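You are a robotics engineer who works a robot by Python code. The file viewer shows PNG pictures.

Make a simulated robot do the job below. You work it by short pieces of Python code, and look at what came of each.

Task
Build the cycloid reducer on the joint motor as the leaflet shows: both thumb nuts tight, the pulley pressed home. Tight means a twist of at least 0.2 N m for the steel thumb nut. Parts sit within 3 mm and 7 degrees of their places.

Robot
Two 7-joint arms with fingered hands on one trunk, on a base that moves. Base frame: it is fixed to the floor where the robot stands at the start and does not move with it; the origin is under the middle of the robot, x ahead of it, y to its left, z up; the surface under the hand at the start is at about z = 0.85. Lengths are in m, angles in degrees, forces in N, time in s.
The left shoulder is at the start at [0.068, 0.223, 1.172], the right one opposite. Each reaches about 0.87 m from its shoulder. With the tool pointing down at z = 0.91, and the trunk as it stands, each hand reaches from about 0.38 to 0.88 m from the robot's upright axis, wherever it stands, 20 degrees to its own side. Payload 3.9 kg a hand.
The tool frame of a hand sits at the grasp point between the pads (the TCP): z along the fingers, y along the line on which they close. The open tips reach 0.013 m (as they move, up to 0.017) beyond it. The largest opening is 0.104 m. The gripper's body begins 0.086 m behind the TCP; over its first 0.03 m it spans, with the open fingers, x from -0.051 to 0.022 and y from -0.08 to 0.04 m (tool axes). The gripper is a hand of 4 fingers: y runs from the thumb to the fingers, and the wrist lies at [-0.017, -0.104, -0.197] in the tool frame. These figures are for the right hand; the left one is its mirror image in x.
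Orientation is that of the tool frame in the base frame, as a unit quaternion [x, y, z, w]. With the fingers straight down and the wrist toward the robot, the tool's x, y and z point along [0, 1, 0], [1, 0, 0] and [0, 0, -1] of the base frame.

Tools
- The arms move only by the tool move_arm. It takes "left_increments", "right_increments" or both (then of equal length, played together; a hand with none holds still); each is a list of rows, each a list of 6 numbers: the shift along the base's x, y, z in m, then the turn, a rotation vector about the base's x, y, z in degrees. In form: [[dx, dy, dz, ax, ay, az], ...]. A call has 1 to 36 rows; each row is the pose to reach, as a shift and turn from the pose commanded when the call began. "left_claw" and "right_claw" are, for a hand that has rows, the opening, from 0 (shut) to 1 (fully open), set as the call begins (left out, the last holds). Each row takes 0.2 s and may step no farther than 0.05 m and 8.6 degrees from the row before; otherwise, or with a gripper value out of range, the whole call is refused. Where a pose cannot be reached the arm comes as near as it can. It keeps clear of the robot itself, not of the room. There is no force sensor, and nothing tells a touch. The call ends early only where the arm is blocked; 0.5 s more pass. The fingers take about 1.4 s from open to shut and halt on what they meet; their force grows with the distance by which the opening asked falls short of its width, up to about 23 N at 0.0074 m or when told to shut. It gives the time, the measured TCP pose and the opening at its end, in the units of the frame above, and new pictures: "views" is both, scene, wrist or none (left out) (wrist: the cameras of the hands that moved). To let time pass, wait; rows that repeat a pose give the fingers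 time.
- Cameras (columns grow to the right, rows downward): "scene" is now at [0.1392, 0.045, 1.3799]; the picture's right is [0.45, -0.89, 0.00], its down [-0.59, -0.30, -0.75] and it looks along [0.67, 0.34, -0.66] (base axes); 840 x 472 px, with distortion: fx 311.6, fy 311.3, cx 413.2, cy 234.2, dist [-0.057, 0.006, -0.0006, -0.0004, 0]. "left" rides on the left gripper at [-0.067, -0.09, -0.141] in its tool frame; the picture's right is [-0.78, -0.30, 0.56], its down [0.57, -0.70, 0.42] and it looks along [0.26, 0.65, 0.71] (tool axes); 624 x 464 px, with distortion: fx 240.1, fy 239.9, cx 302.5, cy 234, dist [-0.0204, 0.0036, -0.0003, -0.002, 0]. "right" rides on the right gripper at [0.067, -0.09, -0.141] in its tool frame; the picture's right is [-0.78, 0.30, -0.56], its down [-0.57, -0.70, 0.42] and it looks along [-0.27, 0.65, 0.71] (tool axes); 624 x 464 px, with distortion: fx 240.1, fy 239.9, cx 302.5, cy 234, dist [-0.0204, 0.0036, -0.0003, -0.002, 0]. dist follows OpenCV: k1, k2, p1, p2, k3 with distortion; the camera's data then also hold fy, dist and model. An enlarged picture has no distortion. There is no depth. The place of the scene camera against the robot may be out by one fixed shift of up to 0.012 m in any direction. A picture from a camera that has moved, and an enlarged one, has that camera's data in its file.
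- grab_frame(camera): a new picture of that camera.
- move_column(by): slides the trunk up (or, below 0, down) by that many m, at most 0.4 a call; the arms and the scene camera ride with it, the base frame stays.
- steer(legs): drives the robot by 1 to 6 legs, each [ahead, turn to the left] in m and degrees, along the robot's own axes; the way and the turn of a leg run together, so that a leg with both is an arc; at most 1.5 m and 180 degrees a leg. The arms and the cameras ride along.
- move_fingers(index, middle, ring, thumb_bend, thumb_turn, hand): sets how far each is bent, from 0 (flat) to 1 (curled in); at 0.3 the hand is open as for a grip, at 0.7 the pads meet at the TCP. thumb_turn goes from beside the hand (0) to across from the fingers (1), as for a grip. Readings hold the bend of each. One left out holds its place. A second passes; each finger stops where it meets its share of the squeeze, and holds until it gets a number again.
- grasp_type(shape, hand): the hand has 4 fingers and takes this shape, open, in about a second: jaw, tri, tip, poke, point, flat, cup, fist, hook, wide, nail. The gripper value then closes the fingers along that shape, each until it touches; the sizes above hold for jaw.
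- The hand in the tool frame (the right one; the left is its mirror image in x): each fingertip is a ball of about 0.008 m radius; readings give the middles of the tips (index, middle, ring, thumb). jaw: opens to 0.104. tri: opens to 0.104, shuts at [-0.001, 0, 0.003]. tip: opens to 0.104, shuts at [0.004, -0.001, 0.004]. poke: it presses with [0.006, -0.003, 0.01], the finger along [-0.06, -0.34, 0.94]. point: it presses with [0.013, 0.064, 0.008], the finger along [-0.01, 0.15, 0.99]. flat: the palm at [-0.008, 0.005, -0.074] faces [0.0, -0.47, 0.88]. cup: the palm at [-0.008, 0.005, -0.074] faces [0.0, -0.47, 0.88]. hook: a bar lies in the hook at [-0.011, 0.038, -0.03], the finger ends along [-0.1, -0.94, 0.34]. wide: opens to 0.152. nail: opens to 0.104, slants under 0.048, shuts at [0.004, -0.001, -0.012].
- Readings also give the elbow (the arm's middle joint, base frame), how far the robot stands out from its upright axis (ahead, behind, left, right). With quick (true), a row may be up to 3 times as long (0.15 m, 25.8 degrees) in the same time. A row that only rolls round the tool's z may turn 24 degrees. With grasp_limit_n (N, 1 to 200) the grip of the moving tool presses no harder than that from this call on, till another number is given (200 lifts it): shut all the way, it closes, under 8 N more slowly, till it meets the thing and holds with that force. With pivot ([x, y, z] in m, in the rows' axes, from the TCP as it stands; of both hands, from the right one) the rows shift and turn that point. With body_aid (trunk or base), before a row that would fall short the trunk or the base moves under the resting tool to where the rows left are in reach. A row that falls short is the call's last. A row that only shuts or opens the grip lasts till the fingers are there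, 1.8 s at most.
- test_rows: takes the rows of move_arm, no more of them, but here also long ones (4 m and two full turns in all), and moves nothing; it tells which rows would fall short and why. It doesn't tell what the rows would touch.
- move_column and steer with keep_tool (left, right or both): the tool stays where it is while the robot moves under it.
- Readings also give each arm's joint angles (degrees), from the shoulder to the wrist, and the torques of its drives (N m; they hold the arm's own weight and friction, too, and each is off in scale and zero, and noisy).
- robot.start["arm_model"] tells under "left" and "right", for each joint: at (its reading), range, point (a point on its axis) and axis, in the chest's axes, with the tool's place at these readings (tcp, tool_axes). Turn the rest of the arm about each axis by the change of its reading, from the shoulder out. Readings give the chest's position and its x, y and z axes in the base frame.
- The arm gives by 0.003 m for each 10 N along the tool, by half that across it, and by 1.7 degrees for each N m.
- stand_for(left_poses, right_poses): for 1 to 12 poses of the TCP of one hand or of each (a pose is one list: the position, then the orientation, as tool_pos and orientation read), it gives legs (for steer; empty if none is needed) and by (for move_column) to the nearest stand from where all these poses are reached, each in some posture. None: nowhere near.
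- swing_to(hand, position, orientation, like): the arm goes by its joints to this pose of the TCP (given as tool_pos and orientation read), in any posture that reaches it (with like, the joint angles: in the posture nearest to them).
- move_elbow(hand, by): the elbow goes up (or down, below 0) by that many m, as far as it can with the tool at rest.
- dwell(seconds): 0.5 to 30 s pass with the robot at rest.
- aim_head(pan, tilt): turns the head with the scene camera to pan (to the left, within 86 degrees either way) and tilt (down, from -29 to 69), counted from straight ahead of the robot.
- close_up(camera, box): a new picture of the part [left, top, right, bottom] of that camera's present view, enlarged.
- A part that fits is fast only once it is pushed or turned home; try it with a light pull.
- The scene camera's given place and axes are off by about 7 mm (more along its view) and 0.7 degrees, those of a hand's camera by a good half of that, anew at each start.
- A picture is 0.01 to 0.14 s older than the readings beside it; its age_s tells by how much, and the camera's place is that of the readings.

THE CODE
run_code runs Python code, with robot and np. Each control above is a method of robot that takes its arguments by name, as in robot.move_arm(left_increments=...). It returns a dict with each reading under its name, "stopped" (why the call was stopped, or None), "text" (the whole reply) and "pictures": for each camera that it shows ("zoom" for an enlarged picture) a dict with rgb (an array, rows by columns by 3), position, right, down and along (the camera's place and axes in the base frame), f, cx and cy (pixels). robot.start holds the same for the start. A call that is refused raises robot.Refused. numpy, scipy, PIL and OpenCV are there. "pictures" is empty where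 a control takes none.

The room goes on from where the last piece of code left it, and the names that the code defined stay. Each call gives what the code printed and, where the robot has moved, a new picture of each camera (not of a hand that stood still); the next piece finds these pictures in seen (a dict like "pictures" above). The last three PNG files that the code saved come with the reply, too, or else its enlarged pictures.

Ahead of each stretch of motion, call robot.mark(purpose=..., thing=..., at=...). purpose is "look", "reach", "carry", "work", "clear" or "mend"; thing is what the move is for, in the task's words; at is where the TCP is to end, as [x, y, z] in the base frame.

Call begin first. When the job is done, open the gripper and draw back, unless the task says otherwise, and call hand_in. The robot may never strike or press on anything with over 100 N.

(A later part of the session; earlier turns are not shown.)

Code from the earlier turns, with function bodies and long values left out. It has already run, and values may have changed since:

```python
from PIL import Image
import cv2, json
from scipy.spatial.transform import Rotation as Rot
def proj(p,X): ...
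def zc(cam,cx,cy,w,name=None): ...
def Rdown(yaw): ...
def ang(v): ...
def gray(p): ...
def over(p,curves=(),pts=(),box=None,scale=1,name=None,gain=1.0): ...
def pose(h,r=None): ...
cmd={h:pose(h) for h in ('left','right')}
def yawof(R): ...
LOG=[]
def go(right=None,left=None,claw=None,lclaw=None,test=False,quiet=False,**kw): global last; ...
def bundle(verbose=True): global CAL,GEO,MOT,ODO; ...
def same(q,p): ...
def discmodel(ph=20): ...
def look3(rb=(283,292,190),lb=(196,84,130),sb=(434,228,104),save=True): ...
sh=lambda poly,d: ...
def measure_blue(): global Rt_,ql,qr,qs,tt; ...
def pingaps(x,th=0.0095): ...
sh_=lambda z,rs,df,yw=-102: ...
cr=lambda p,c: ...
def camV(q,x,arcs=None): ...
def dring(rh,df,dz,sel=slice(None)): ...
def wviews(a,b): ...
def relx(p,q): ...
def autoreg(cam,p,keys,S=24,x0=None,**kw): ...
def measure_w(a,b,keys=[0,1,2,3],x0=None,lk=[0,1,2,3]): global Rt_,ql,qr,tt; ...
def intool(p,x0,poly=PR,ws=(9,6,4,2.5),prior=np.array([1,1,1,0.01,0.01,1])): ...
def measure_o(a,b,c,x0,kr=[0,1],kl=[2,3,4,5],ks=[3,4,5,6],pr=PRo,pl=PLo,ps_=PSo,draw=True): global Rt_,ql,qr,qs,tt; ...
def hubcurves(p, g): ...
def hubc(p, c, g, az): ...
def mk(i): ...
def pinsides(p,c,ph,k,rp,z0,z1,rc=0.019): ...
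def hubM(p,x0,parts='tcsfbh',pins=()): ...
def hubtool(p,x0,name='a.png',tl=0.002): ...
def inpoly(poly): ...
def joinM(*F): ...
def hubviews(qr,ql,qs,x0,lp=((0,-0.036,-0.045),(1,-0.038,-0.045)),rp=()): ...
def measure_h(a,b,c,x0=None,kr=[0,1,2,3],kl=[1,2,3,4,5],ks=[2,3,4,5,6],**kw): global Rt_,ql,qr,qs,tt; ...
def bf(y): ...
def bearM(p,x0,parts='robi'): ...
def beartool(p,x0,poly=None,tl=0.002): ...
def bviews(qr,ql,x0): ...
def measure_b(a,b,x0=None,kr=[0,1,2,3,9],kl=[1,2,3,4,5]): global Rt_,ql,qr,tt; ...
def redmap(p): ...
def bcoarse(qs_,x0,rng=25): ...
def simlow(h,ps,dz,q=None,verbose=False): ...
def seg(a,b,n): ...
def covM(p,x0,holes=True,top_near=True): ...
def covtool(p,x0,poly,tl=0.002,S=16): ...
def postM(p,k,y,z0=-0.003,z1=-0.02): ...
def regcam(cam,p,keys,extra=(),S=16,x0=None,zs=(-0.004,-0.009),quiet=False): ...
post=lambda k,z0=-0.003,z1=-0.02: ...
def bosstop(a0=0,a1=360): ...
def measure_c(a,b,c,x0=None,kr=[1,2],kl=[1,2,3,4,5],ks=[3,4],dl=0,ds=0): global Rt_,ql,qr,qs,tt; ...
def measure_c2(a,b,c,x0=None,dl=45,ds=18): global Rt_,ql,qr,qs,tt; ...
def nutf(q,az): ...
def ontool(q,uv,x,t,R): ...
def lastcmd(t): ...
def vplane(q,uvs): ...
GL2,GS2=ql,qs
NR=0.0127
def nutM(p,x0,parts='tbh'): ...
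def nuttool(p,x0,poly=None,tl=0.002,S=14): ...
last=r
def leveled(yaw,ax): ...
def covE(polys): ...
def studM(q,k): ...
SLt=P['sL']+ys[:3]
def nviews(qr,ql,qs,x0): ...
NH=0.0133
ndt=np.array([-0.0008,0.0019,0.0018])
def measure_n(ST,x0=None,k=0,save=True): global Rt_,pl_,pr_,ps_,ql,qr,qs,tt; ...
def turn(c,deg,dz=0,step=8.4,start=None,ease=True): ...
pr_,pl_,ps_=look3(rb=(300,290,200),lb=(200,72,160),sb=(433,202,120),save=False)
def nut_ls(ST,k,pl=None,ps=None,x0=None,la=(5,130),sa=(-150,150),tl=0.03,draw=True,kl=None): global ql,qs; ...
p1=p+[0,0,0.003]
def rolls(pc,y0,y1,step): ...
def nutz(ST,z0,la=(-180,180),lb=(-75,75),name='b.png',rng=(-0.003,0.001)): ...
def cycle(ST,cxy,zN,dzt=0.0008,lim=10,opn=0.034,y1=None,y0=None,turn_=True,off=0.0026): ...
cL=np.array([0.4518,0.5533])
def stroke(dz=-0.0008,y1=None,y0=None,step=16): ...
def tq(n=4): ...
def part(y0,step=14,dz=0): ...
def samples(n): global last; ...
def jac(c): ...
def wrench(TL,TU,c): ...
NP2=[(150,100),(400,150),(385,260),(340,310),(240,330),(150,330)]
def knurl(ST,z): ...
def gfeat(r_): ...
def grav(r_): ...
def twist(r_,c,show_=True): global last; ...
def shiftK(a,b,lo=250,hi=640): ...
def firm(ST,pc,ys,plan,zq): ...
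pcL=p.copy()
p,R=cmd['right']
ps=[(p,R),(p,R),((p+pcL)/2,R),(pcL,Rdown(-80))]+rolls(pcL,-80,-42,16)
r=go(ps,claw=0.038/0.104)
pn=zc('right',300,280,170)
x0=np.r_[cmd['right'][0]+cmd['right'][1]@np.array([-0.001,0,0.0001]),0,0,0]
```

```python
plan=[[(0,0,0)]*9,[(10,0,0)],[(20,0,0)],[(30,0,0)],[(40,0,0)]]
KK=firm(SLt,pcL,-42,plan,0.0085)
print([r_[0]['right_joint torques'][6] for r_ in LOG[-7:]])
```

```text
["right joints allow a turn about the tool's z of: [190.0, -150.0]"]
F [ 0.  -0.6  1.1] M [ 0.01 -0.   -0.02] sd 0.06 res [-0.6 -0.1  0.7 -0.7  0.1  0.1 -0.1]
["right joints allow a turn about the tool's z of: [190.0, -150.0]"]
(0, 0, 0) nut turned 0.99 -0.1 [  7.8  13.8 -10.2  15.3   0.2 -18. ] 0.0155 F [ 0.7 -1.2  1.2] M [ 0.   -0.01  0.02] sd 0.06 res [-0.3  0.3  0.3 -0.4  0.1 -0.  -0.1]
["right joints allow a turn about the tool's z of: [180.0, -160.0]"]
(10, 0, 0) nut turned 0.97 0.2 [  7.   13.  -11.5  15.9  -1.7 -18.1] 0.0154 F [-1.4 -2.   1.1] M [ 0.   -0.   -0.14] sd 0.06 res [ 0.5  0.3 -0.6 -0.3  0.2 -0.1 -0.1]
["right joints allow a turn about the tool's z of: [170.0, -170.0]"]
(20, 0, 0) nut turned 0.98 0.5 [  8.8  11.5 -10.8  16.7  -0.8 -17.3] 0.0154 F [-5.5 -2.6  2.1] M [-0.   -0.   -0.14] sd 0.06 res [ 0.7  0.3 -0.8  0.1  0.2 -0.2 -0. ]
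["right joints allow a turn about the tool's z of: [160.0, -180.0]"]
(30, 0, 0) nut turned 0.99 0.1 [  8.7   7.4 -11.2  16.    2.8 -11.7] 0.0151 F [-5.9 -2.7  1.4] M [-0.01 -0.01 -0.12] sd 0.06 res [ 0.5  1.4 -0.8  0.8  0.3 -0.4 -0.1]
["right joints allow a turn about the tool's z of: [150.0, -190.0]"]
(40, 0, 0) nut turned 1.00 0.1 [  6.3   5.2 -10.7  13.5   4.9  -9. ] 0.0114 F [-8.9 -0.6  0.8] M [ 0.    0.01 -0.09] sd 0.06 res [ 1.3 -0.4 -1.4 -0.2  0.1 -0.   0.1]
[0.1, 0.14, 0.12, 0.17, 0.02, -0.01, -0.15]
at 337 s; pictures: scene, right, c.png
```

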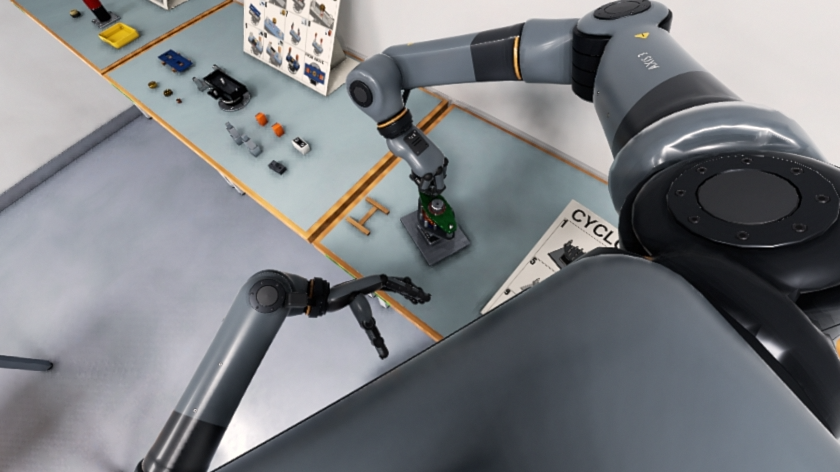

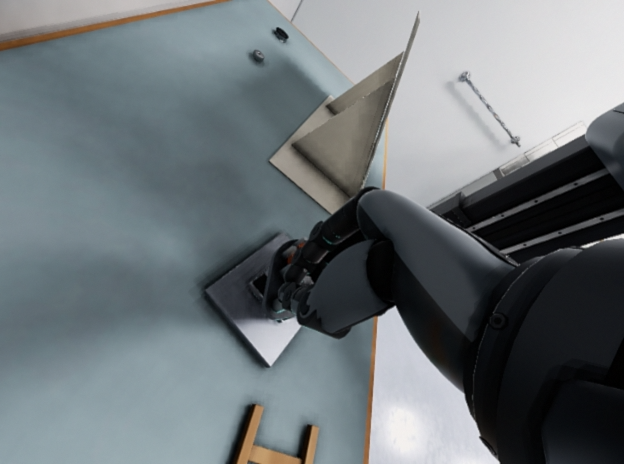

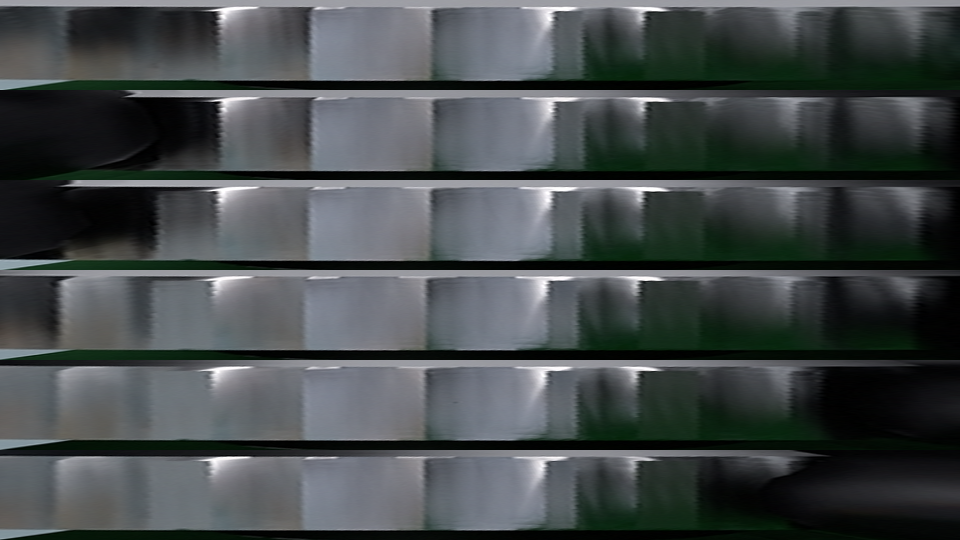

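```python
for i,(r_,c_) in enumerate(LOG):
    if r_['time']>285:
        p,R=c_['right'];w=twist(r_,SLt+[0,0,0.004],False);pm,Rm=pose('right',r_)
        ft=np.array(r_['right_fingertips'])[[0,1,3]]*1000
        print(i,'t%.1f'%r_['time'],((p-pcL)*1000).round(1),'y%.0f'%yawof(R),'meas',((pm-p)*1000).round(1),'dy%.1f'%(yawof(Rm)-yawof(R)),'w',r_['right_grip_width'],ft.round(1).tolist(),'Ft',(R.T@w[:3]).round(0),'Mz %.2f'%w[5])
```

```text
112 t285.2 [-1.   0.2  0.8] y153 meas [-1.8  2.3 -2.7] dy0.0 w 0.0175 [[8.8, 15.9, 3.6], [-10.9, 14.0, 4.4], [0.2, -18.3, 4.1]] Ft [-3. -0.  0.] Mz -0.02
113 t290.3 [-1.   0.2  1.2] y88 meas [ 0.1  1.7 -2. ] dy0.2 w 0.0333 [[9.4, 25.1, 4.2], [-11.3, 25.3, 4.7], [0.5, -25.9, 2.6]] Ft [0. 1. 2.] Mz -0.06
114 t291.4 [-1.   0.2  1.2] y88 meas [ 0.2  2.2 -1.6] dy0.1 w 0.0184 [[7.9, 16.8, 3.8], [-10.8, 11.9, 5.8], [0.1, -22.9, 3.1]] Ft [-0. -4. -2.] Mz 0.08
115 t294.6 [-1.   0.2  0.6] y-62 meas [-3.8 -0.5 -1.9] dy0.1 w 0.0143 [[8.0, 16.3, 4.6], [-11.1, 12.4, 4.2], [-0.3, -18.8, 3.2]] Ft [ 4. -5.  0.] Mz 0.09
116 t297.7 [-1.   0.2  0.1] y153 meas [-4.5  0.  -1.8] dy0.3 w 0.0156 [[8.2, 12.9, 3.8], [-10.5, 13.9, 5.2], [4.2, -20.4, 2.5]] Ft [-5. -1. -1.] Mz -0.03
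117 t300.7 [-1.   0.2  0.1] y153 meas [-2.2  2.9 -2.8] dy0.2 w 0.0378 [[8.6, 26.3, 3.9], [-11.4, 26.3, 4.1], [-0.3, -26.8, 2.7]] Ft [ 0. -0. -0.] Mz 0.03
118 t304.1 [-1.  -1.3 -0.2] y-137 meas [-0.6  1.7 -3.2] dy0.1 w 0.0378 [[8.6, 26.3, 3.9], [-11.4, 26.3, 4.1], [-0.3, -26.8, 2.7]] Ft [-0.  0.  1.] Mz -0.05
119 t305.4 [-1.  -1.3 -0.2] y-137 meas [-0.6  1.6 -3.2] dy-0.0 w 0.0205 [[7.7, 15.4, 3.7], [-11.3, 15.4, 3.0], [-0.1, -18.6, 3.1]] Ft [ 0. -0.  0.] Mz 0.08
120 t307.2 [-1.  -1.3 -0.2] y178 meas [-2.3  3.3 -2.7] dy0.5 w 0.0169 [[7.8, 15.3, 2.2], [-11.6, 14.3, 2.9], [-3.0, -17.5, 2.0]] Ft [-0.  1. -1.] Mz -0.16
121 t309.7 [-1.  -1.3 -0.2] y178 meas [-2.4  0.6 -3.3] dy0.2 w 0.0389 [[9.1, 26.2, 4.3], [-11.3, 27.0, 3.8], [-0.5, -28.0, 2.7]] Ft [-0.  0. -0.] Mz 0.05
122 t313.2 [-0.2 -0.9  0. ] y-42 meas [-2.   1.5 -2.2] dy0.1 w 0.0388 [[9.1, 26.2, 4.3], [-11.3, 27.0, 3.8], [-0.5, -28.0, 2.7]] Ft [-0.  0.  0.] Mz -0.06
123 t315.1 [0. 0. 0.] y-42 meas [-1.8  2.  -2.9] dy-0.2 w 0.0164 [[7.6, 15.4, 4.7], [-11.4, 13.8, 3.0], [-0.4, -17.9, 2.0]] Ft [-0. -1. -1.] Mz 0.05
124 t315.7 [0. 0. 0.] y-52 meas [-0.6  1.6 -2.3] dy0.1 w 0.0152 [[8.8, 14.4, 3.8], [-10.9, 15.4, 3.9], [-2.0, -18.1, 2.5]] Ft [-2. -2.  0.] Mz 0.07
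125 t316.3 [0. 0. 0.] y-62 meas [-1.3  2.2 -1.7] dy0.1 w 0.0148 [[8.0, 12.5, 3.8], [-10.9, 15.4, 3.9], [-4.9, -17.9, 2.3]] Ft [-4. -2.  1.] Mz -0.19
126 t317.0 [0. 0. 0.] y-72 meas [-0.9  1.4 -2.3] dy0.5 w 0.0148 [[7.3, 14.3, 3.6], [-10.9, 15.4, 3.9], [-3.2, -18.0, 2.7]] Ft [-3. -1. -1.] Mz -0.27
127 t317.7 [0. 0. 0.] y-82 meas [ 1.8  1.6 -2.7] dy0.4 w 0.0152 [[7.8, 12.8, 4.2], [-10.6, 15.6, 4.5], [4.7, -17.0, 2.7]] Ft [-5. -4. -2.] Mz -0.22
128 t318.3 [0. 0. 0.] y-92 meas [ 2.6 -0.1 -2.9] dy0.1 w 0.0148 [[7.5, 10.5, 3.0], [-10.6, 15.6, 4.5], [7.4, -14.1, 1.4]] Ft [-10.  -3.  -1.] Mz -0.13
129 t319.0 [0. 0. 0.] y-102 meas [ 5.  -0.7 -2.5] dy-0.0 w 0.0149 [[8.1, 9.2, 1.7], [-11.9, 17.7, 4.0], [2.3, -14.1, 2.1]] Ft [-13.  -4.   0.] Mz -0.18
130 t320.7 [0. 0. 0.] y-102 meas [-0.7  2.5 -0.6] dy0.1 w 0.0413 [[9.0, 27.8, 4.6], [-11.0, 28.5, 4.7], [-0.6, -29.2, 2.6]] Ft [ 0. -0. -0.] Mz -0.01
131 t323.1 [0. 0. 0.] y-42 meas [-1.7  2.  -1.8] dy0.3 w 0.0404 [[9.0, 27.8, 4.6], [-11.0, 28.5, 4.7], [-0.6, -29.2, 2.6]] Ft [-0. -0. -0.] Mz 0.09
132 t324.8 [0. 0. 0.] y-42 meas [-1.5  2.7 -1.7] dy0.1 w 0.0191 [[8.2, 14.7, 3.8], [-11.1, 16.7, 3.3], [0.4, -17.6, 1.6]] Ft [-0.  0. -1.] Mz 0.07
133 t325.9 [-4.9 -0.   0. ] y-66 meas [ 4.2  2.8 -2.8] dy0.1 w 0.017 [[8.4, 13.6, 3.5], [-11.0, 17.0, 4.3], [-2.7, -16.5, 1.6]] Ft [-11.  -4.   1.] Mz -0.13
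134 t326.6 [-6.   0.9  0. ] y-74 meas [ 4.   0.9 -2.8] dy0.2 w 0.0167 [[8.4, 15.9, 3.8], [-11.3, 16.2, 3.9], [-0.6, -17.2, 2.2]] Ft [-8. -4. -1.] Mz -0.12
135 t327.3 [-6.4  2.1  0. ] y-82 meas [ 2.  -0.9 -2.2] dy0.4 w 0.0164 [[8.4, 16.5, 3.8], [-11.0, 12.7, 3.2], [-0.6, -17.2, 2.2]] Ft [-2. -4. -1.] Mz -0.08
136 t330.3 [0. 0. 0.] y-42 meas [-2.2  2.6 -2.8] dy0.2 w 0.0374 [[8.6, 26.9, 4.3], [-10.7, 27.3, 3.3], [-0.5, -27.2, 2.7]] Ft [ 0. -0.  0.] Mz 0.05
137 t332.0 [0. 0. 0.] y-42 meas [-2.2  1.9 -1.8] dy0.0 w 0.0158 [[7.8, 13.8, 4.6], [-10.2, 15.3, 3.4], [0.2, -18.0, 2.7]] Ft [-0.  0. -1.] Mz -0.02
138 t333.9 [0. 0. 0.] y-42 meas [-2.4  2.  -1.9] dy0.0 w 0.0155 [[7.8, 13.8, 4.6], [-10.2, 15.3, 3.4], [0.2, -18.0, 2.7]] Ft [-0.  1. -1.] Mz 0.02
139 t334.5 [0. 0. 0.] y-52 meas [-0.4  4.  -2.9] dy0.1 w 0.0154 [[7.0, 13.0, 2.7], [-11.5, 15.9, 4.0], [-1.7, -18.1, 2.8]] Ft [-2.  1. -1.] Mz -0.14
140 t335.3 [0. 0. 0.] y-62 meas [ 1.3  4.1 -2.9] dy0.2 w 0.0154 [[8.8, 11.5, 3.3], [-10.8, 16.7, 3.9], [-0.8, -17.3, 3.1]] Ft [-6. -0. -2.] Mz -0.14
141 t335.9 [0. 0. 0.] y-72 meas [ 3.9  2.3 -3.4] dy0.1 w 0.0151 [[8.7, 7.4, 1.5], [-11.2, 16.0, 3.1], [2.8, -11.7, 1.1]] Ft [-6.  1. -1.] Mz -0.12
142 t336.6 [0. 0. 0.] y-82 meas [ 5.8  1.6 -3.6] dy-0.1 w 0.0114 [[6.3, 5.2, 1.1], [-10.7, 13.5, 4.3], [4.9, -9.0, 1.3]] Ft [-9. -1. -1.] Mz -0.09
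at 337 s; pictures: none, as the robot has not moved
```

```python
a=zc('left',200,70,130);over(a,name='a.png',gain=1.8,scale=1.5)
b=zc('right',300,285,150);over(b,name='b.png',gain=1.8,scale=1.5)
c=zc('scene',430,190,80);over(c,name='c.png',gain=1.8,scale=1.2)
print(robot.start.keys())
```

```text
dict_keys(['stopped', 'text', 'time', 'left_tool_pos', 'left_orientation', 'left_grip_width', 'left_shape', 'left_bend', 'left_fingertips', 'left_joint angles', 'left_joint torques', 'left_elbow', 'right_tool_pos', 'right_orientation', 'right_grip_width', 'right_shape', 'right_bend', 'right_fingertips', 'right_joint angles', 'right_joint torques', 'right_elbow', 'trunk travel left (down, up)', 'robot x, y, heading', 'stands out', 'chest position', 'chest axes', 'head pan, tilt', 'pictures', 'arm_model'])
at 337 s; pictures: a.png, b.png, c.png
```

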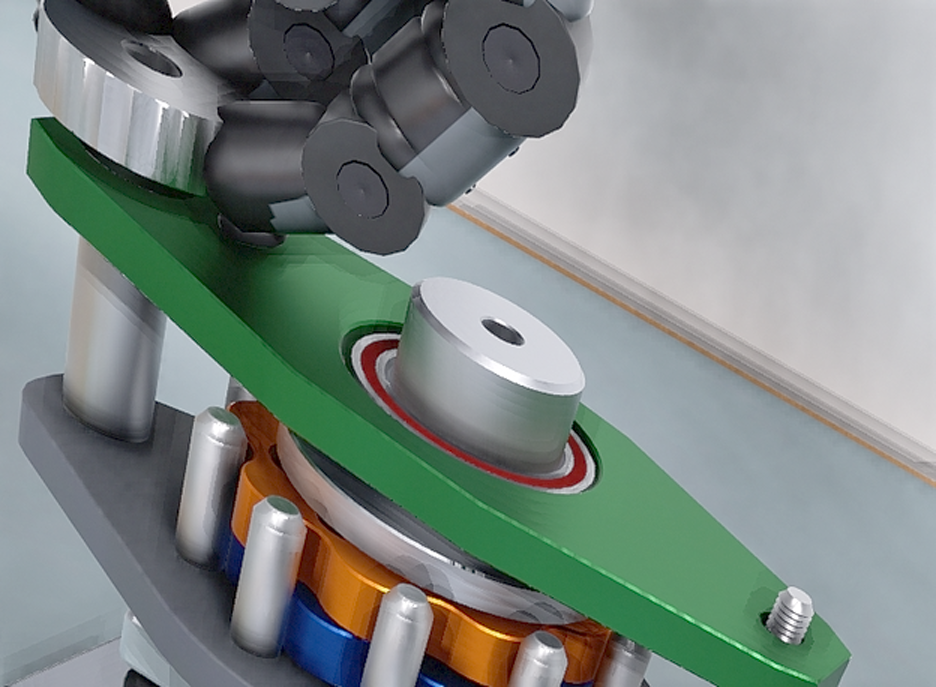

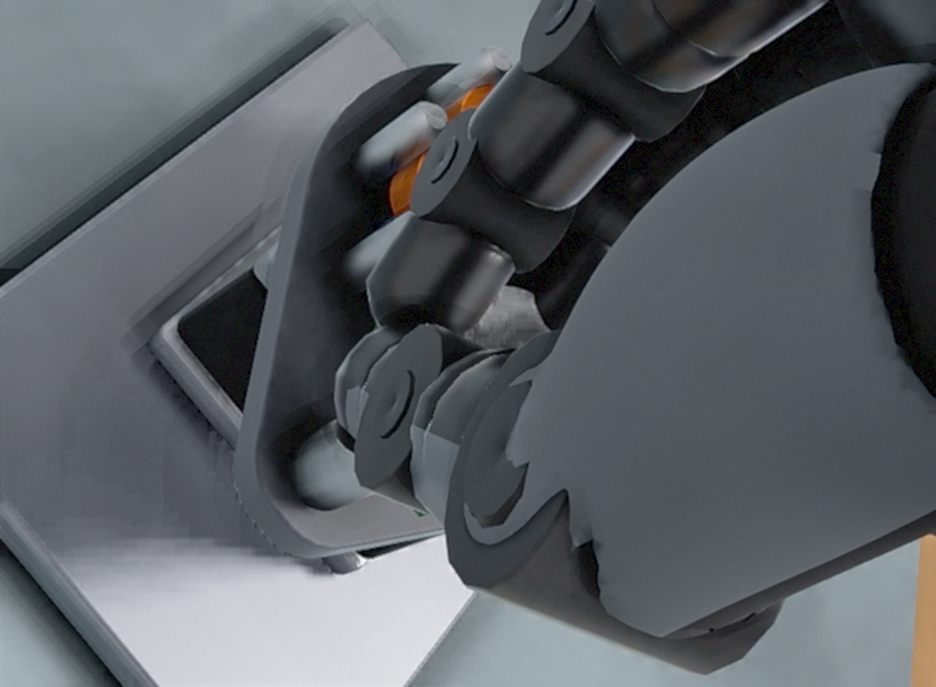

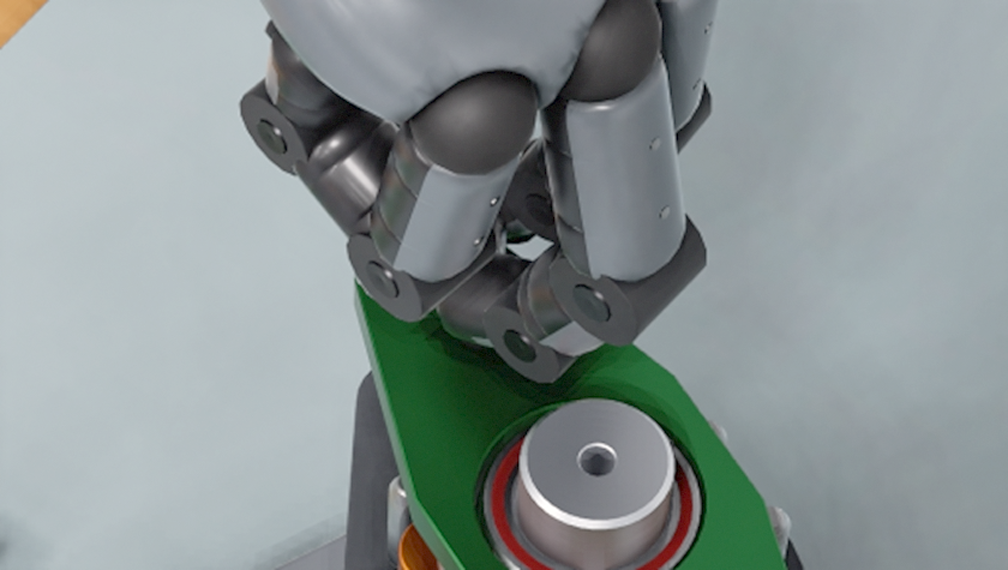

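```python
for i in list(range(122,143)):
    r_,c_=LOG[i];p,R=c_['right'];w=twist(r_,SLt+[0,0,0.004],False);pm,Rm=pose('right',r_)
    e=np.degrees(Rot.from_matrix(R.T@Rm).as_rotvec());d=R.T@(pm-p-np.array([-0.002,0.0022,-0.0023]))*1000
    print(i,'y%.0f'%yawof(R),'d tool',d.round(1),'rot',e.round(1),'Ft',(R.T@w[:3]).round(1),'Mz %.2f'%w[5],'dtq',(np.array(r_['right_joint torques'])-grav(r_)).round(2),r_['right_bend'])
```

```text
122 y-42 d tool [-0.5  0.5 -0.1] rot [ 0.4  0.  -0.1] Ft [-0.1  0.1  0. ] Mz -0.06 dtq [-0.19  0.03  0.08 -0.28  0.05  0.02  0.04] [0.56, 0.55, 0.95, 0.54, 1.0]
123 y-42 d tool [-0.   0.2  0.6] rot [0.2 0.1 0.2] Ft [-0.2 -1.1 -1.2] Mz 0.05 dtq [ 0.75  0.15  0.59  0.47  0.13 -0.12 -0.05] [0.65, 0.65, 0.99, 0.62, 1.0]
124 y-52 d tool [0.7 1.3 0. ] rot [ 0.1  0.1 -0.1] Ft [-2.1 -2.1  0.5] Mz 0.07 dtq [-0.32 -1.98  0.79  1.2   0.45 -0.4  -0.14] [0.65, 0.65, 1.0, 0.62, 1.0]
125 y-62 d tool [ 0.6  0.3 -0.6] rot [-0.1  0.1 -0.1] Ft [-3.8 -2.   1.3] Mz -0.19 dtq [-0.73 -2.53  0.65  1.16  0.84 -0.53 -0.01] [0.66, 0.64, 1.0, 0.62, 1.0]
126 y-72 d tool [0.8 1.1 0. ] rot [ 0.1  0.  -0.5] Ft [-3.3 -1.4 -1.4] Mz -0.27 dtq [ 0.18 -2.04  1.43  0.41  0.87 -0.2   0.09] [0.66, 0.64, 1.0, 0.61, 1.0]
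127 y-82 d tool [3.6 1.1 0.4] rot [-0.4  0.1 -0.4] Ft [-5.1 -3.9 -1.7] Mz -0.22 dtq [ 1.77 -3.    2.34  0.79  1.18 -0.85 -0.04] [0.67, 0.64, 1.0, 0.62, 0.98]
128 y-92 d tool [4.6 2.1 0.6] rot [-0.2  0.1 -0.1] Ft [-9.6 -2.9 -0.7] Mz -0.13 dtq [ 1.08 -4.61  2.91  2.55  1.95 -1.25 -0.29] [0.7, 0.64, 1.0, 0.63, 0.97]
129 y-102 d tool [7.4 1.4 0.2] rot [-0.3  0.   0. ] Ft [-13.   -3.6   0.2] Mz -0.18 dtq [ 1.88 -5.75  3.69  2.66  2.44 -2.04 -0.4 ] [0.7, 0.62, 1.0, 0.63, 1.0]
130 y-102 d tool [ 1.2 -0.6 -1.7] rot [-0.  -0.2 -0.1] Ft [ 0.1 -0.3 -0.4] Mz -0.01 dtq [ 0.08  0.31  0.3   0.17 -0.   -0.02  0.01] [0.55, 0.54, 0.95, 0.54, 1.0]
131 y-42 d tool [ 0.1  0.3 -0.5] rot [ 0.2 -0.3 -0.3] Ft [-0.1 -0.4 -0.3] Mz 0.09 dtq [ 0.2  -0.89  0.21  0.11 -0.02 -0.02 -0.07] [0.55, 0.54, 0.95, 0.54, 1.0]
132 y-42 d tool [ 0.7 -0.  -0.6] rot [ 0.3 -0.4 -0.1] Ft [-0.3  0.4 -1.3] Mz 0.07 dtq [ 0.33 -0.21  0.14 -0.16  0.06  0.23 -0.05] [0.65, 0.65, 0.98, 0.62, 1.0]
133 y-66 d tool [5.9 1.9 0.5] rot [-0.3  0.6 -0.1] Ft [-11.   -3.8   1. ] Mz -0.13 dtq [-1.06 -5.07  1.72  2.78  2.57 -1.04 -0.37] [0.65, 0.63, 1.0, 0.62, 1.0]
134 y-74 d tool [5.4 3.  0.5] rot [-0.4  0.6 -0.2] Ft [-7.8 -4.2 -0.9] Mz -0.12 dtq [ 1.34 -4.08  2.11  2.16  1.79 -1.04 -0.24] [0.64, 0.64, 1.0, 0.62, 1.0]
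135 y-82 d tool [ 3.6  3.6 -0.1] rot [-0.5 -0.  -0.4] Ft [-2.  -3.7 -1. ] Mz -0.08 dtq [ 1.13 -1.79  2.42  0.42  0.33 -0.68 -0.02] [0.62, 0.67, 1.0, 0.62, 1.0]
136 y-42 d tool [ 0.2 -0.5  0.5] rot [ 0.  -0.1 -0.2] Ft [ 0.4 -0.2  0. ] Mz 0.05 dtq [ 0.65  0.6  -0.31  0.47 -0.09 -0.11 -0.02] [0.55, 0.55, 0.95, 0.56, 1.0]
137 y-42 d tool [-0.4 -0.  -0.5] rot [ 0.  -0.1 -0. ] Ft [-0.4  0.4 -1.1] Mz -0.02 dtq [ 0.42  0.24 -0.22  0.38  0.09  0.2   0.02] [0.65, 0.65, 0.99, 0.63, 1.0]
138 y-42 d tool [-0.4 -0.2 -0.4] rot [ 0.  -0.1 -0. ] Ft [-0.4  1.3 -1.2] Mz 0.02 dtq [ 0.09  0.35 -0.37  0.17  0.01  0.4   0.  ] [0.65, 0.65, 1.0, 0.63, 1.0]
139 y-52 d tool [ 2.4 -0.5  0.6] rot [-0.1  0.2 -0.1] Ft [-2.3  0.7 -1.1] Mz -0.14 dtq [-0.65 -0.5   0.11  0.71  0.58  0.32  0.05] [0.66, 0.64, 1.0, 0.62, 1.0]
140 y-62 d tool [ 3.8 -0.2  0.6] rot [ 0.   0.  -0.2] Ft [-6.1 -0.3 -2.1] Mz -0.14 dtq [-0.51 -2.37  0.91  1.86  1.52  0.17 -0.1 ] [0.68, 0.63, 1.0, 0.63, 1.0]
141 y-72 d tool [5.6 1.7 1.1] rot [-0.1  0.1 -0.1] Ft [-6.5  0.7 -1.4] Mz -0.12 dtq [-0.68 -3.26  0.71  1.72  1.55  0.15 -0.13] [0.71, 0.64, 1.0, 0.64, 1.0]
142 y-82 d tool [7.6 1.6 1.3] rot [-0.4  0.4  0.1] Ft [-8.9 -0.7 -0.8] Mz -0.09 dtq [-0.34 -4.    1.85  2.73  2.01 -0.51 -0.28] [0.72, 0.66, 1.0, 0.66, 0.99]
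at 337 s; pictures: none, as the robot has not moved
```

```python
def camshift():
    pl=zc('left',200,72,160);q=regcam('left',pl,[1,2,3,4],[post(0,-0.012,-0.022)],S=6,x0=relx(pl,GL2),quiet=True)
    u=proj(q,MOT)-proj(same(GL2,pl),MOT);return np.round(u.ravel(),1)
def tstep(ST,pc,ys,rows,zq=0.0085):
    ps=[(pc+Rdown(ys-a)@np.array([-s/1000,-b/1000,0]),Rdown(ys-a)) for a,s,b in rows]
    r=go(ps,quiet=True);KK.append(knurl(ST,zq));cycle.y=ys-rows[-1][0]
    R=ps[-1][1];pm,Rm=pose('right');d=R.T@(pm-tstep.p0)*1000;w=twist(r,ST+[0,0,0.004],False)
    print(rows[-1],'nut %.2f %.1f'%shiftK(KK[-2],KK[-1]),'hand',d.round(1),'tips',(np.array(r['right_fingertips'])[[0,1,3],:2].ravel()*1000).round(1),'w',r['right_grip_width'],'Ft',(R.T@w[:3]).round(1),'Mz %.2f'%w[5],'motor px',camshift())
    return d,w
p,R=cmd['right']
robot.mark(purpose='work',thing=cycle.thing,at=pcL.tolist())
r=go([(p,R)]*3+rolls(pcL,-82,-42,16),claw=0.037/0.104,quiet=True);cycle.y=-42
print(camshift());KK=[knurl(SLt,0.0085)]
p1=pose('right')[0]
r=go([(pcL,Rdown(-42))]*9,claw=0.0,grasp_limit_n=200,quiet=True);tstep.p0=(pose('right')[0]+p1)/2
print(r['right_grip_width'],np.array(r['right_fingertips'])[[0,1,3]]*1000)
tstep(SLt,pcL,-42,[(0,0.5,3),(0,1,6),(2,2,8)])
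a=zc('left',170,60,100);over(a,name='a.png',gain=1.8,scale=1.5)
```

```text
["right joints allow a turn about the tool's z of: [190.0, -150.0]"]
Traceback (most recent call last):
  File "code210", line 13, in <module>
    print(camshift());KK=[knurl(SLt,0.0085)]
          ~~~~~~~~^^
  File "code210", line 3, in camshift
    u=proj(q,MOT)-proj(same(GL2,pl),MOT);return np.round(u.ravel(),1)
      ~~~~^^^^^^^
  File "code5", line 15, in proj
    X=np.atleast_2d(X)-np.array(p['position'])
      ~~~~~~~~~~~~~~~~^~~~~~~~~~~~~~~~~~~~~~~~
ValueError: operands could not be broadcast together with shapes (1,4) (3,)
at 339 s; pictures: scene, right, 671_zoom.png
```

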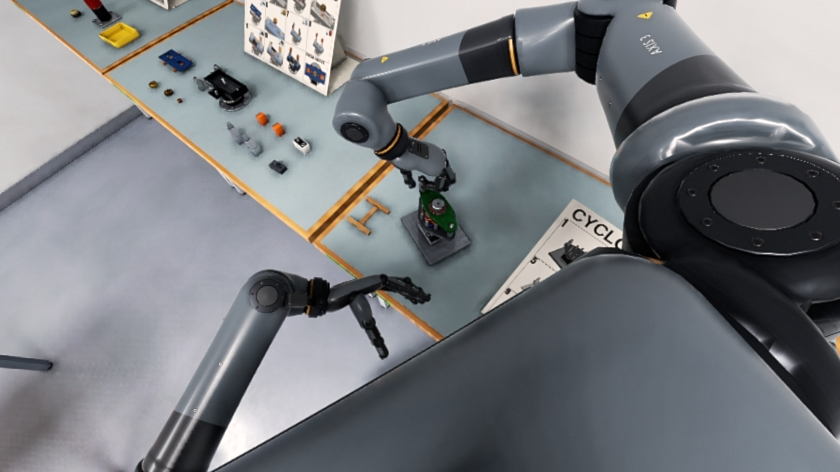

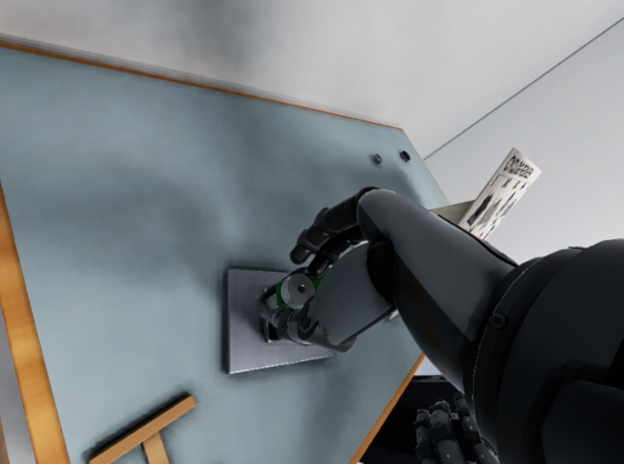

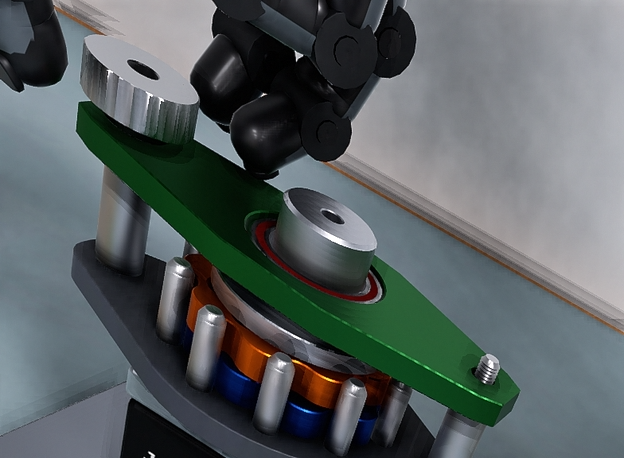

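```python
def camshift():
    pl=zc('left',200,72,160);q=regcam('left',pl,[1,2,3,4],[post(0,-0.012,-0.022)],S=6,x0=relx(pl,GL2),quiet=True)
    m=np.array(MOT[:3]);u=proj(q,m)-proj(same(GL2,pl),m);return np.round(u.ravel(),1)
print(camshift());KK=[knurl(SLt,0.0085)]
p1=pose('right')[0]
robot.mark(purpose='work',thing=cycle.thing,at=pcL.tolist())
r=go([(pcL,Rdown(-42))]*9,claw=0.0,grasp_limit_n=200,quiet=True);tstep.p0=(pose('right')[0]+p1)/2
print(r['right_grip_width'],np.array(r['right_fingertips'])[[0,1,3]]*1000)
tstep(SLt,pcL,-42,[(0,0.5,3),(0,1,6),(2,2,8)])
a=zc('left',170,60,100);over(a,name='a.png',gain=1.8,scale=1.5)
```

```text
[-1.   0.5]
["right joints allow a turn about the tool's z of: [190.0, -150.0]"]
0.0155 [[  8.2  12.8   3.3]
 [-10.8  14.2   4.3]
 [  0.7 -20.3   2.2]]
["right joints allow a turn about the tool's z of: [190.0, -160.0]"]
(2, 2, 8) nut 0.61 7.2 hand [ 0.  -2.   0.7] tips [  8.3  14.8 -11.1  14.2   0.1 -17.7] w 0.0148 Ft [ -1.5 -10.6   0.7] Mz -0.02 motor px [-8.  -0.2]
at 344 s; pictures: scene, right, a.png
```

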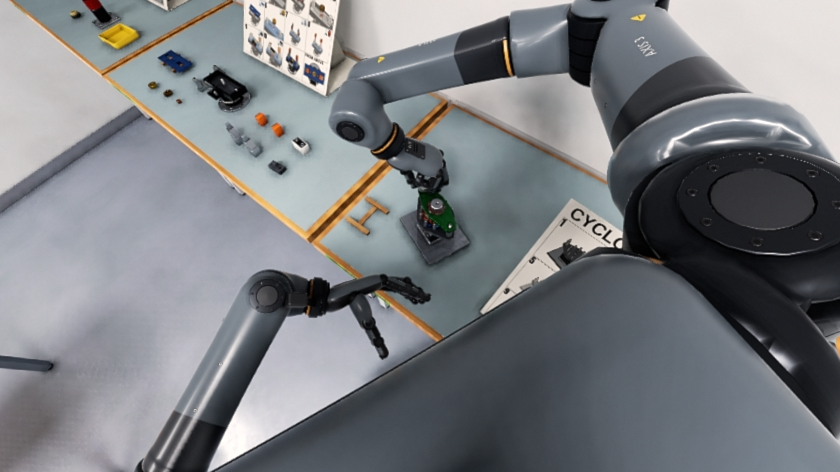

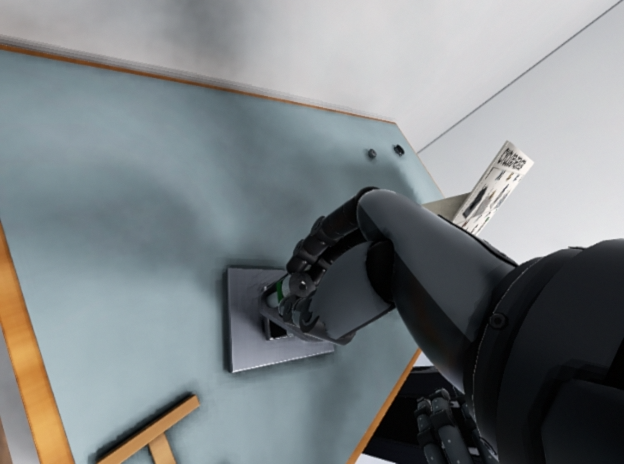

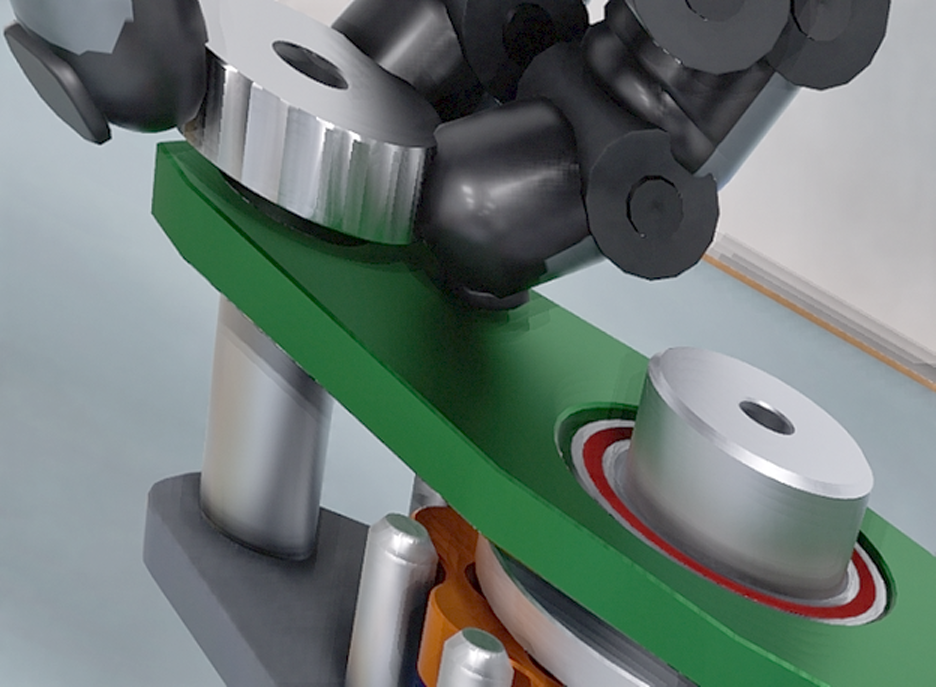

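```python
print([ (r_['left_tool_pos'],r_['chest position'],r_['chest axes'][0]) for r_,c_ in LOG[-4:]])
Image.fromarray(np.vstack(KK)).save('c.png')
b=zc('scene',437,228,110);over(b,name='b.png',gain=1.3,scale=1.2)
a=seen['left'] if 'left' in seen else None
a=robot.grab_frame(camera='left')['pictures']['left'];over(a,name='a.png',gain=1.3,scale=1.5)
```

```text
[([0.2341, 0.3685, 0.9666], [0.1103, 0.1659, 1.3457], [0.2112, 0.9775, -0.0009]), ([0.2331, 0.3681, 0.9654], [0.1072, 0.1666, 1.345], [0.2107, 0.9775, -0.0003]), ([0.2331, 0.368, 0.9654], [0.1074, 0.1664, 1.345], [0.2106, 0.9776, -0.0002]), ([0.2345, 0.3671, 0.9645], [0.1084, 0.164, 1.3465], [0.2121, 0.9772, 0.0009])]
at 344 s; pictures: c.png, b.png, a.png
```

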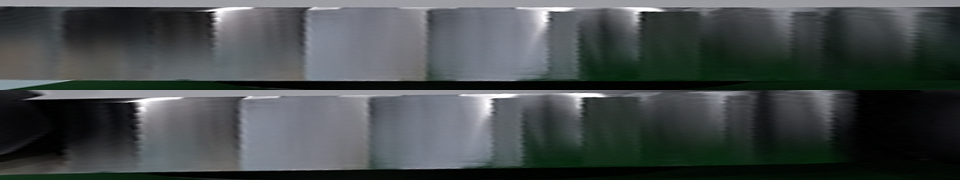

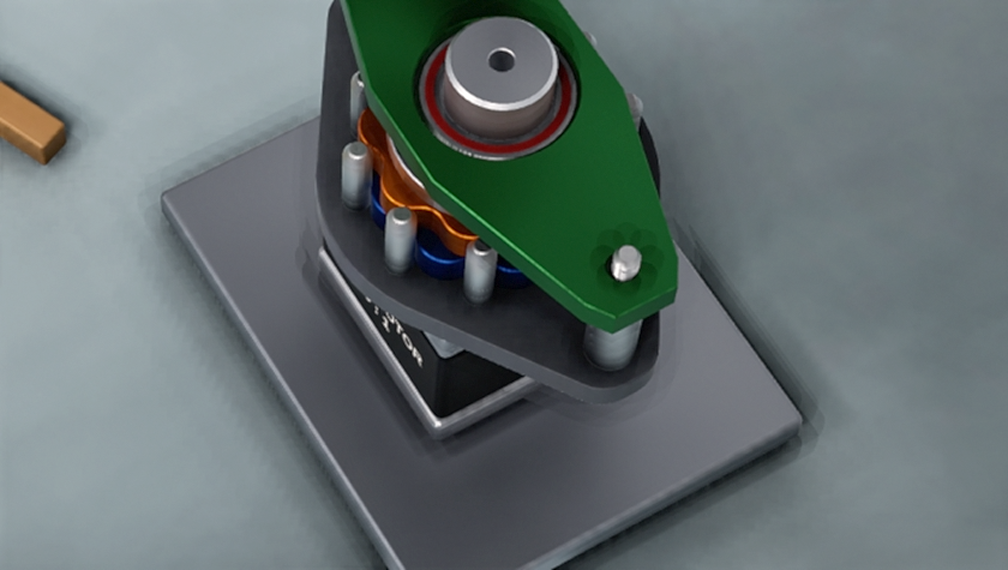

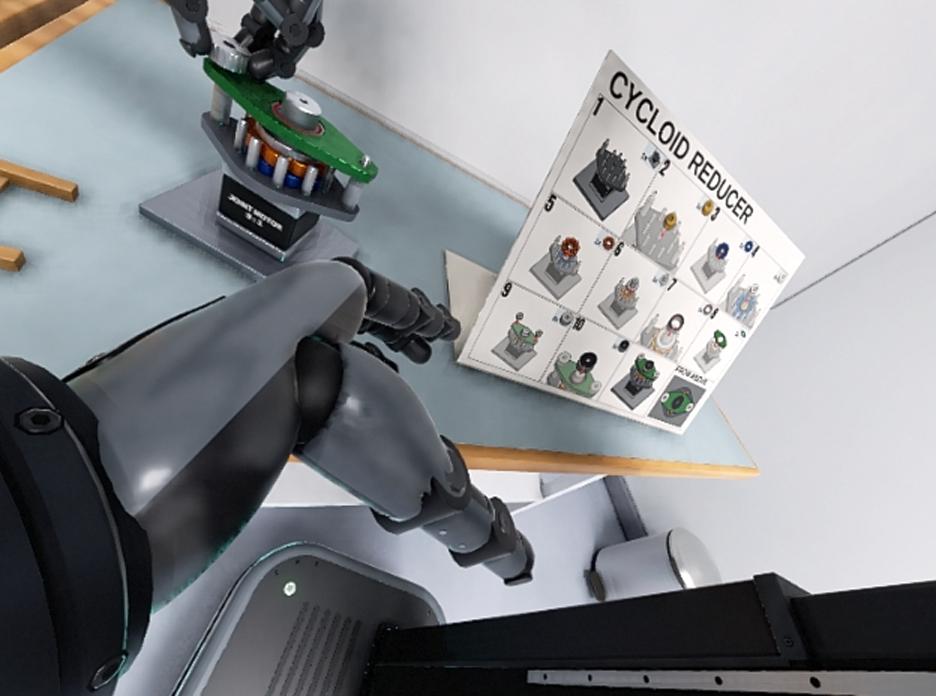

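```python
pa=zc('left',200,72,160);pb=GL2
print(pa['rgb'].shape,pb['rgb'].shape,pa['f'],pb['f'],pa['cx'],pb['cx'])
ga=(gray(pa)**0.6).astype(np.float32);gb=(gray(pb)**0.6).astype(np.float32)
def patch(gb,ga,c,h=22,S=16):
    x,y=c;T=gb[y-h:y+h,x-h:x+h];I=ga[max(0,y-h-S):y+h+S,max(0,x-h-S):x+h+S];m=cv2.matchTemplate(I,T,cv2.TM_CCOEFF_NORMED);j,i=np.unravel_index(m.argmax(),m.shape)
    sub=lambda a,b,c:0.5*(a-c)/(a-2*b+c)
    dx=sub(*m[j,i-1:i+2]) if 0<i<m.shape[1]-1 else 0;dy=sub(*m[j-1:j+2,i]) if 0<j<m.shape[0]-1 else 0
    return round(i+dx-min(S,x-h),1),round(j+dy-min(S,y-h),1),round(float(m.max()),2)
for nm,c in dict(coverL=(90,135),postL=(120,262),plateL=(85,265),pin1=(178,268),pin2=(208,318),pin3=(278,365),pin4=(350,392),boss=(330,215),studR=(487,368),coverR=(495,415),body=(135,390),benchR=(560,300),benchL=(350,170)).items():print(nm,patch(gb,ga,c))
Image.fromarray(np.hstack([pb['rgb'],pa['rgb']])).save('a.png')
```

```text
(458, 624, 3) (458, 624, 3) 903.4 903.4 702.3 702.3
coverL (np.float64(-12.1), np.float64(-1.2), 0.96)
postL (np.float64(-10.8), np.float64(-1.2), 1.0)
plateL (np.float64(-10.7), np.float64(-1.0), 0.98)
pin1 (np.float64(-10.7), np.float64(-1.3), 0.99)
pin2 (np.float64(-10.4), np.float64(-0.7), 0.99)
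pin3 (np.float64(-9.4), np.float64(-0.6), 0.99)
pin4 (np.float64(-8.3), np.float64(-0.5), 0.99)
boss (np.float64(-9.4), np.float64(-1.7), 0.98)
studR (np.float64(-7.8), np.float64(-0.3), 0.95)
coverR (np.float64(-8.1), np.float64(0.5), 0.98)
body (np.float64(-9.8), np.float64(-0.1), 0.94)
benchR (np.int64(16), np.float64(8.9), 0.99)
benchL (np.float64(15.2), np.float64(8.9), 0.99)
at 344 s; pictures: a.png
```

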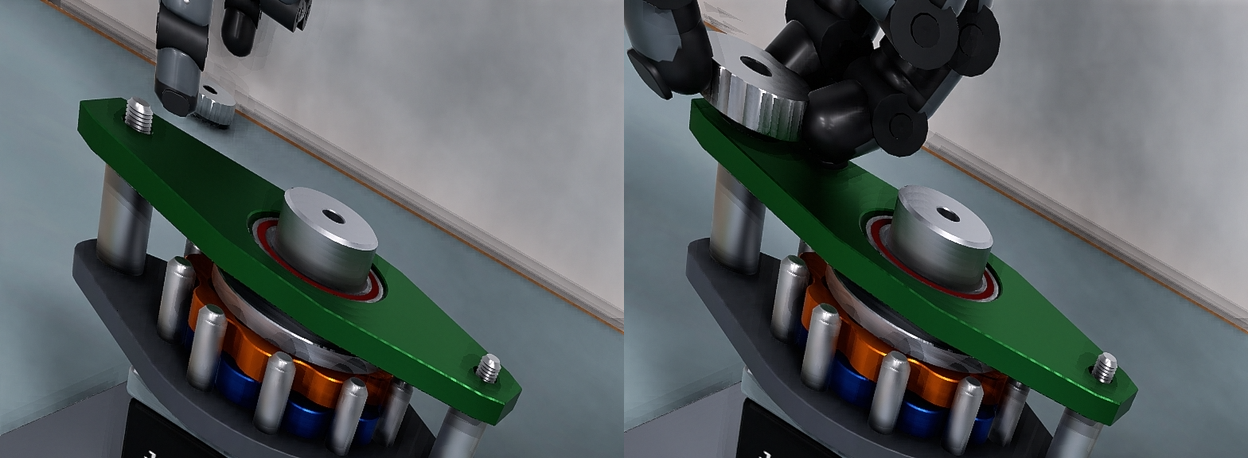

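```python
pa=zc('scene',433,202,120);pb=ps_
print(pa['rgb'].shape,pb['rgb'].shape,pa['f'],pb['f'],pa['cx'],pb['cx'],pa['position'],pb['position'])
ga=(gray(pa)**0.6).astype(np.float32);gb=(gray(pb)**0.6).astype(np.float32)
Image.fromarray(np.vstack([pb['rgb'],pa['rgb']])).save('a.png')
for nm,c in dict(wood=(100,325),wood2=(45,330),plate=(200,352),boss=(450,255),pin=(335,335),pin2=(372,385),studR=(548,405)).items():print(nm,patch(gb,ga,c,h=20,S=14))
```

```text
(475, 840, 3) (475, 840, 3) 2160.4 2160.4 281.2 281.2 [0.1687 0.2679 1.5215] [0.1657 0.2689 1.5252]
wood (np.float64(-7.3), np.float64(-3.8), 0.99)
wood2 (np.float64(-7.3), np.float64(-6.5), 1.0)
plate (np.float64(-7.4), np.float64(-3.2), 0.99)
boss (np.float64(-7.4), np.float64(-5.3), 0.97)
pin (np.float64(-7.6), np.float64(-4.6), 0.98)
pin2 (np.float64(-7.4), np.float64(-4.6), 0.99)
studR (np.float64(-6.7), np.float64(-4.9), 0.95)
at 344 s; pictures: a.png
```

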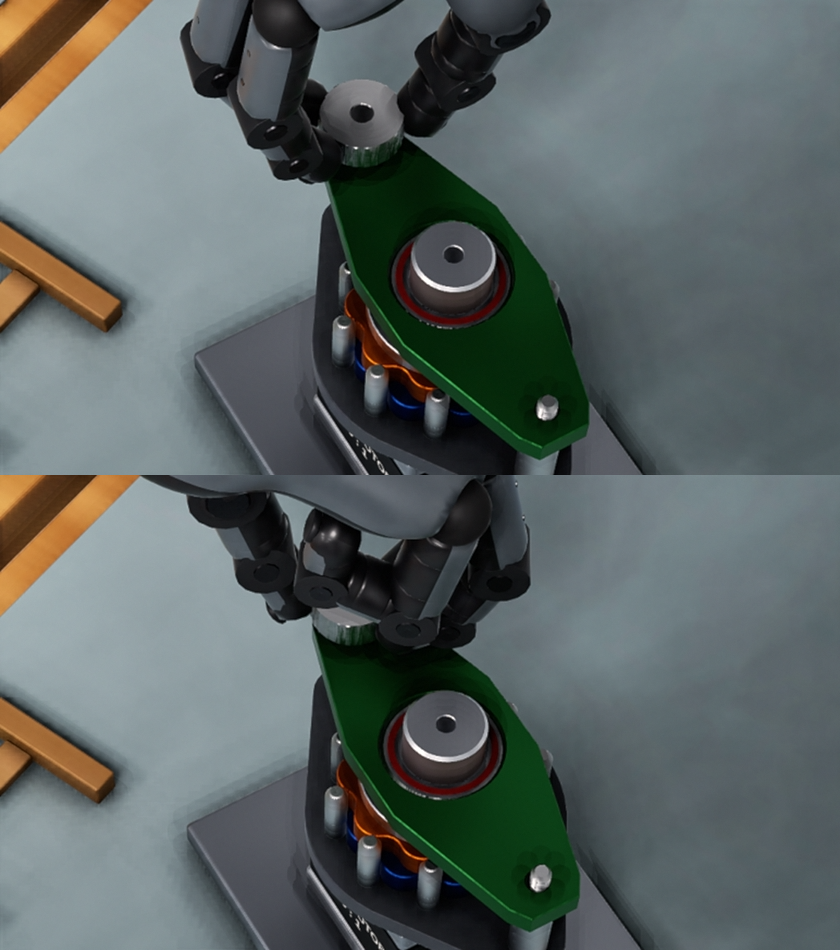

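```python
def knurl(ST,z,S=24,k=0,uv0=None):
    pl=zc('left',200,72,160);q=regcam('left',pl,[1,2,3,4],[post(k,-0.012,-0.022)],S=S,x0=relx(pl,GL2),quiet=True)
    q=regcam('left',pl,[1,2,3,4],[post(k,-0.012,-0.022)],S=2,x0=relx(pl,q),quiet=True)
    u=proj(dict(q,f=240.1,cx=302.5,cy=234),ST+[0,0,0.003]);zl=same(q,zc('left',u[0]+2,u[1],62));al=ang(q['position']-ST)
    A=np.radians(al+np.arange(-60,60,0.125));Z=z+np.linspace(0.001,-0.011,90)
    X=np.stack([np.cos(A)[None,:]*0.0128+ST[0]+0*Z[:,None],np.sin(A)[None,:]*0.0128+ST[1]+0*Z[:,None],ST[2]+Z[:,None]+0*A[None,:]],-1)
    uv=proj(zl,X.reshape(-1,3)).reshape(X.shape[0],X.shape[1],2).astype(np.float32)
    return cv2.remap(zl['rgb'],uv[...,0],uv[...,1],cv2.INTER_CUBIC)
camshift=lambda:''
KK[-1]=knurl(SLt,0.0085);print(shiftK(KK[0],KK[1]))
robot.mark(purpose='work',thing=cycle.thing,at=pcL.tolist())
d,w=tstep(SLt,pcL,-42,[(6,4.5,10),(10,7,12)])
if abs(d[0])<4 and last['right_grip_width']>0.012:
    d,w=tstep(SLt,pcL,-42,[(15,9,12),(20,10.5,12)])
Image.fromarray(np.vstack(KK)).save('c.png')
a=zc('left',170,60,100);over(a,name='a.png',gain=1.8,scale=1.5)
```

```text
(np.float64(0.9901149336746248), 0.5)
["right joints allow a turn about the tool's z of: [180.0, -170.0]"]
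(10, 7, 12) nut 0.94 3.0 hand [-2.1 -5.6 -0.8] tips [  8.3  14.8 -10.7  16.6  -1.  -17.1] w 0.0155 Ft [ -8.8 -14.    4.5] Mz -0.39 motor px 
["right joints allow a turn about the tool's z of: [170.0, -180.0]"]
(20, 10.5, 12) nut 0.93 2.5 hand [-5.  -7.6 -2.6] tips [  7.6  14.9 -10.7  16.6  -1.  -17.1] w 0.0151 Ft [-12.  -10.7   8.8] Mz -0.17 motor px
at 345 s; pictures: scene, right, c.png, a.png
```

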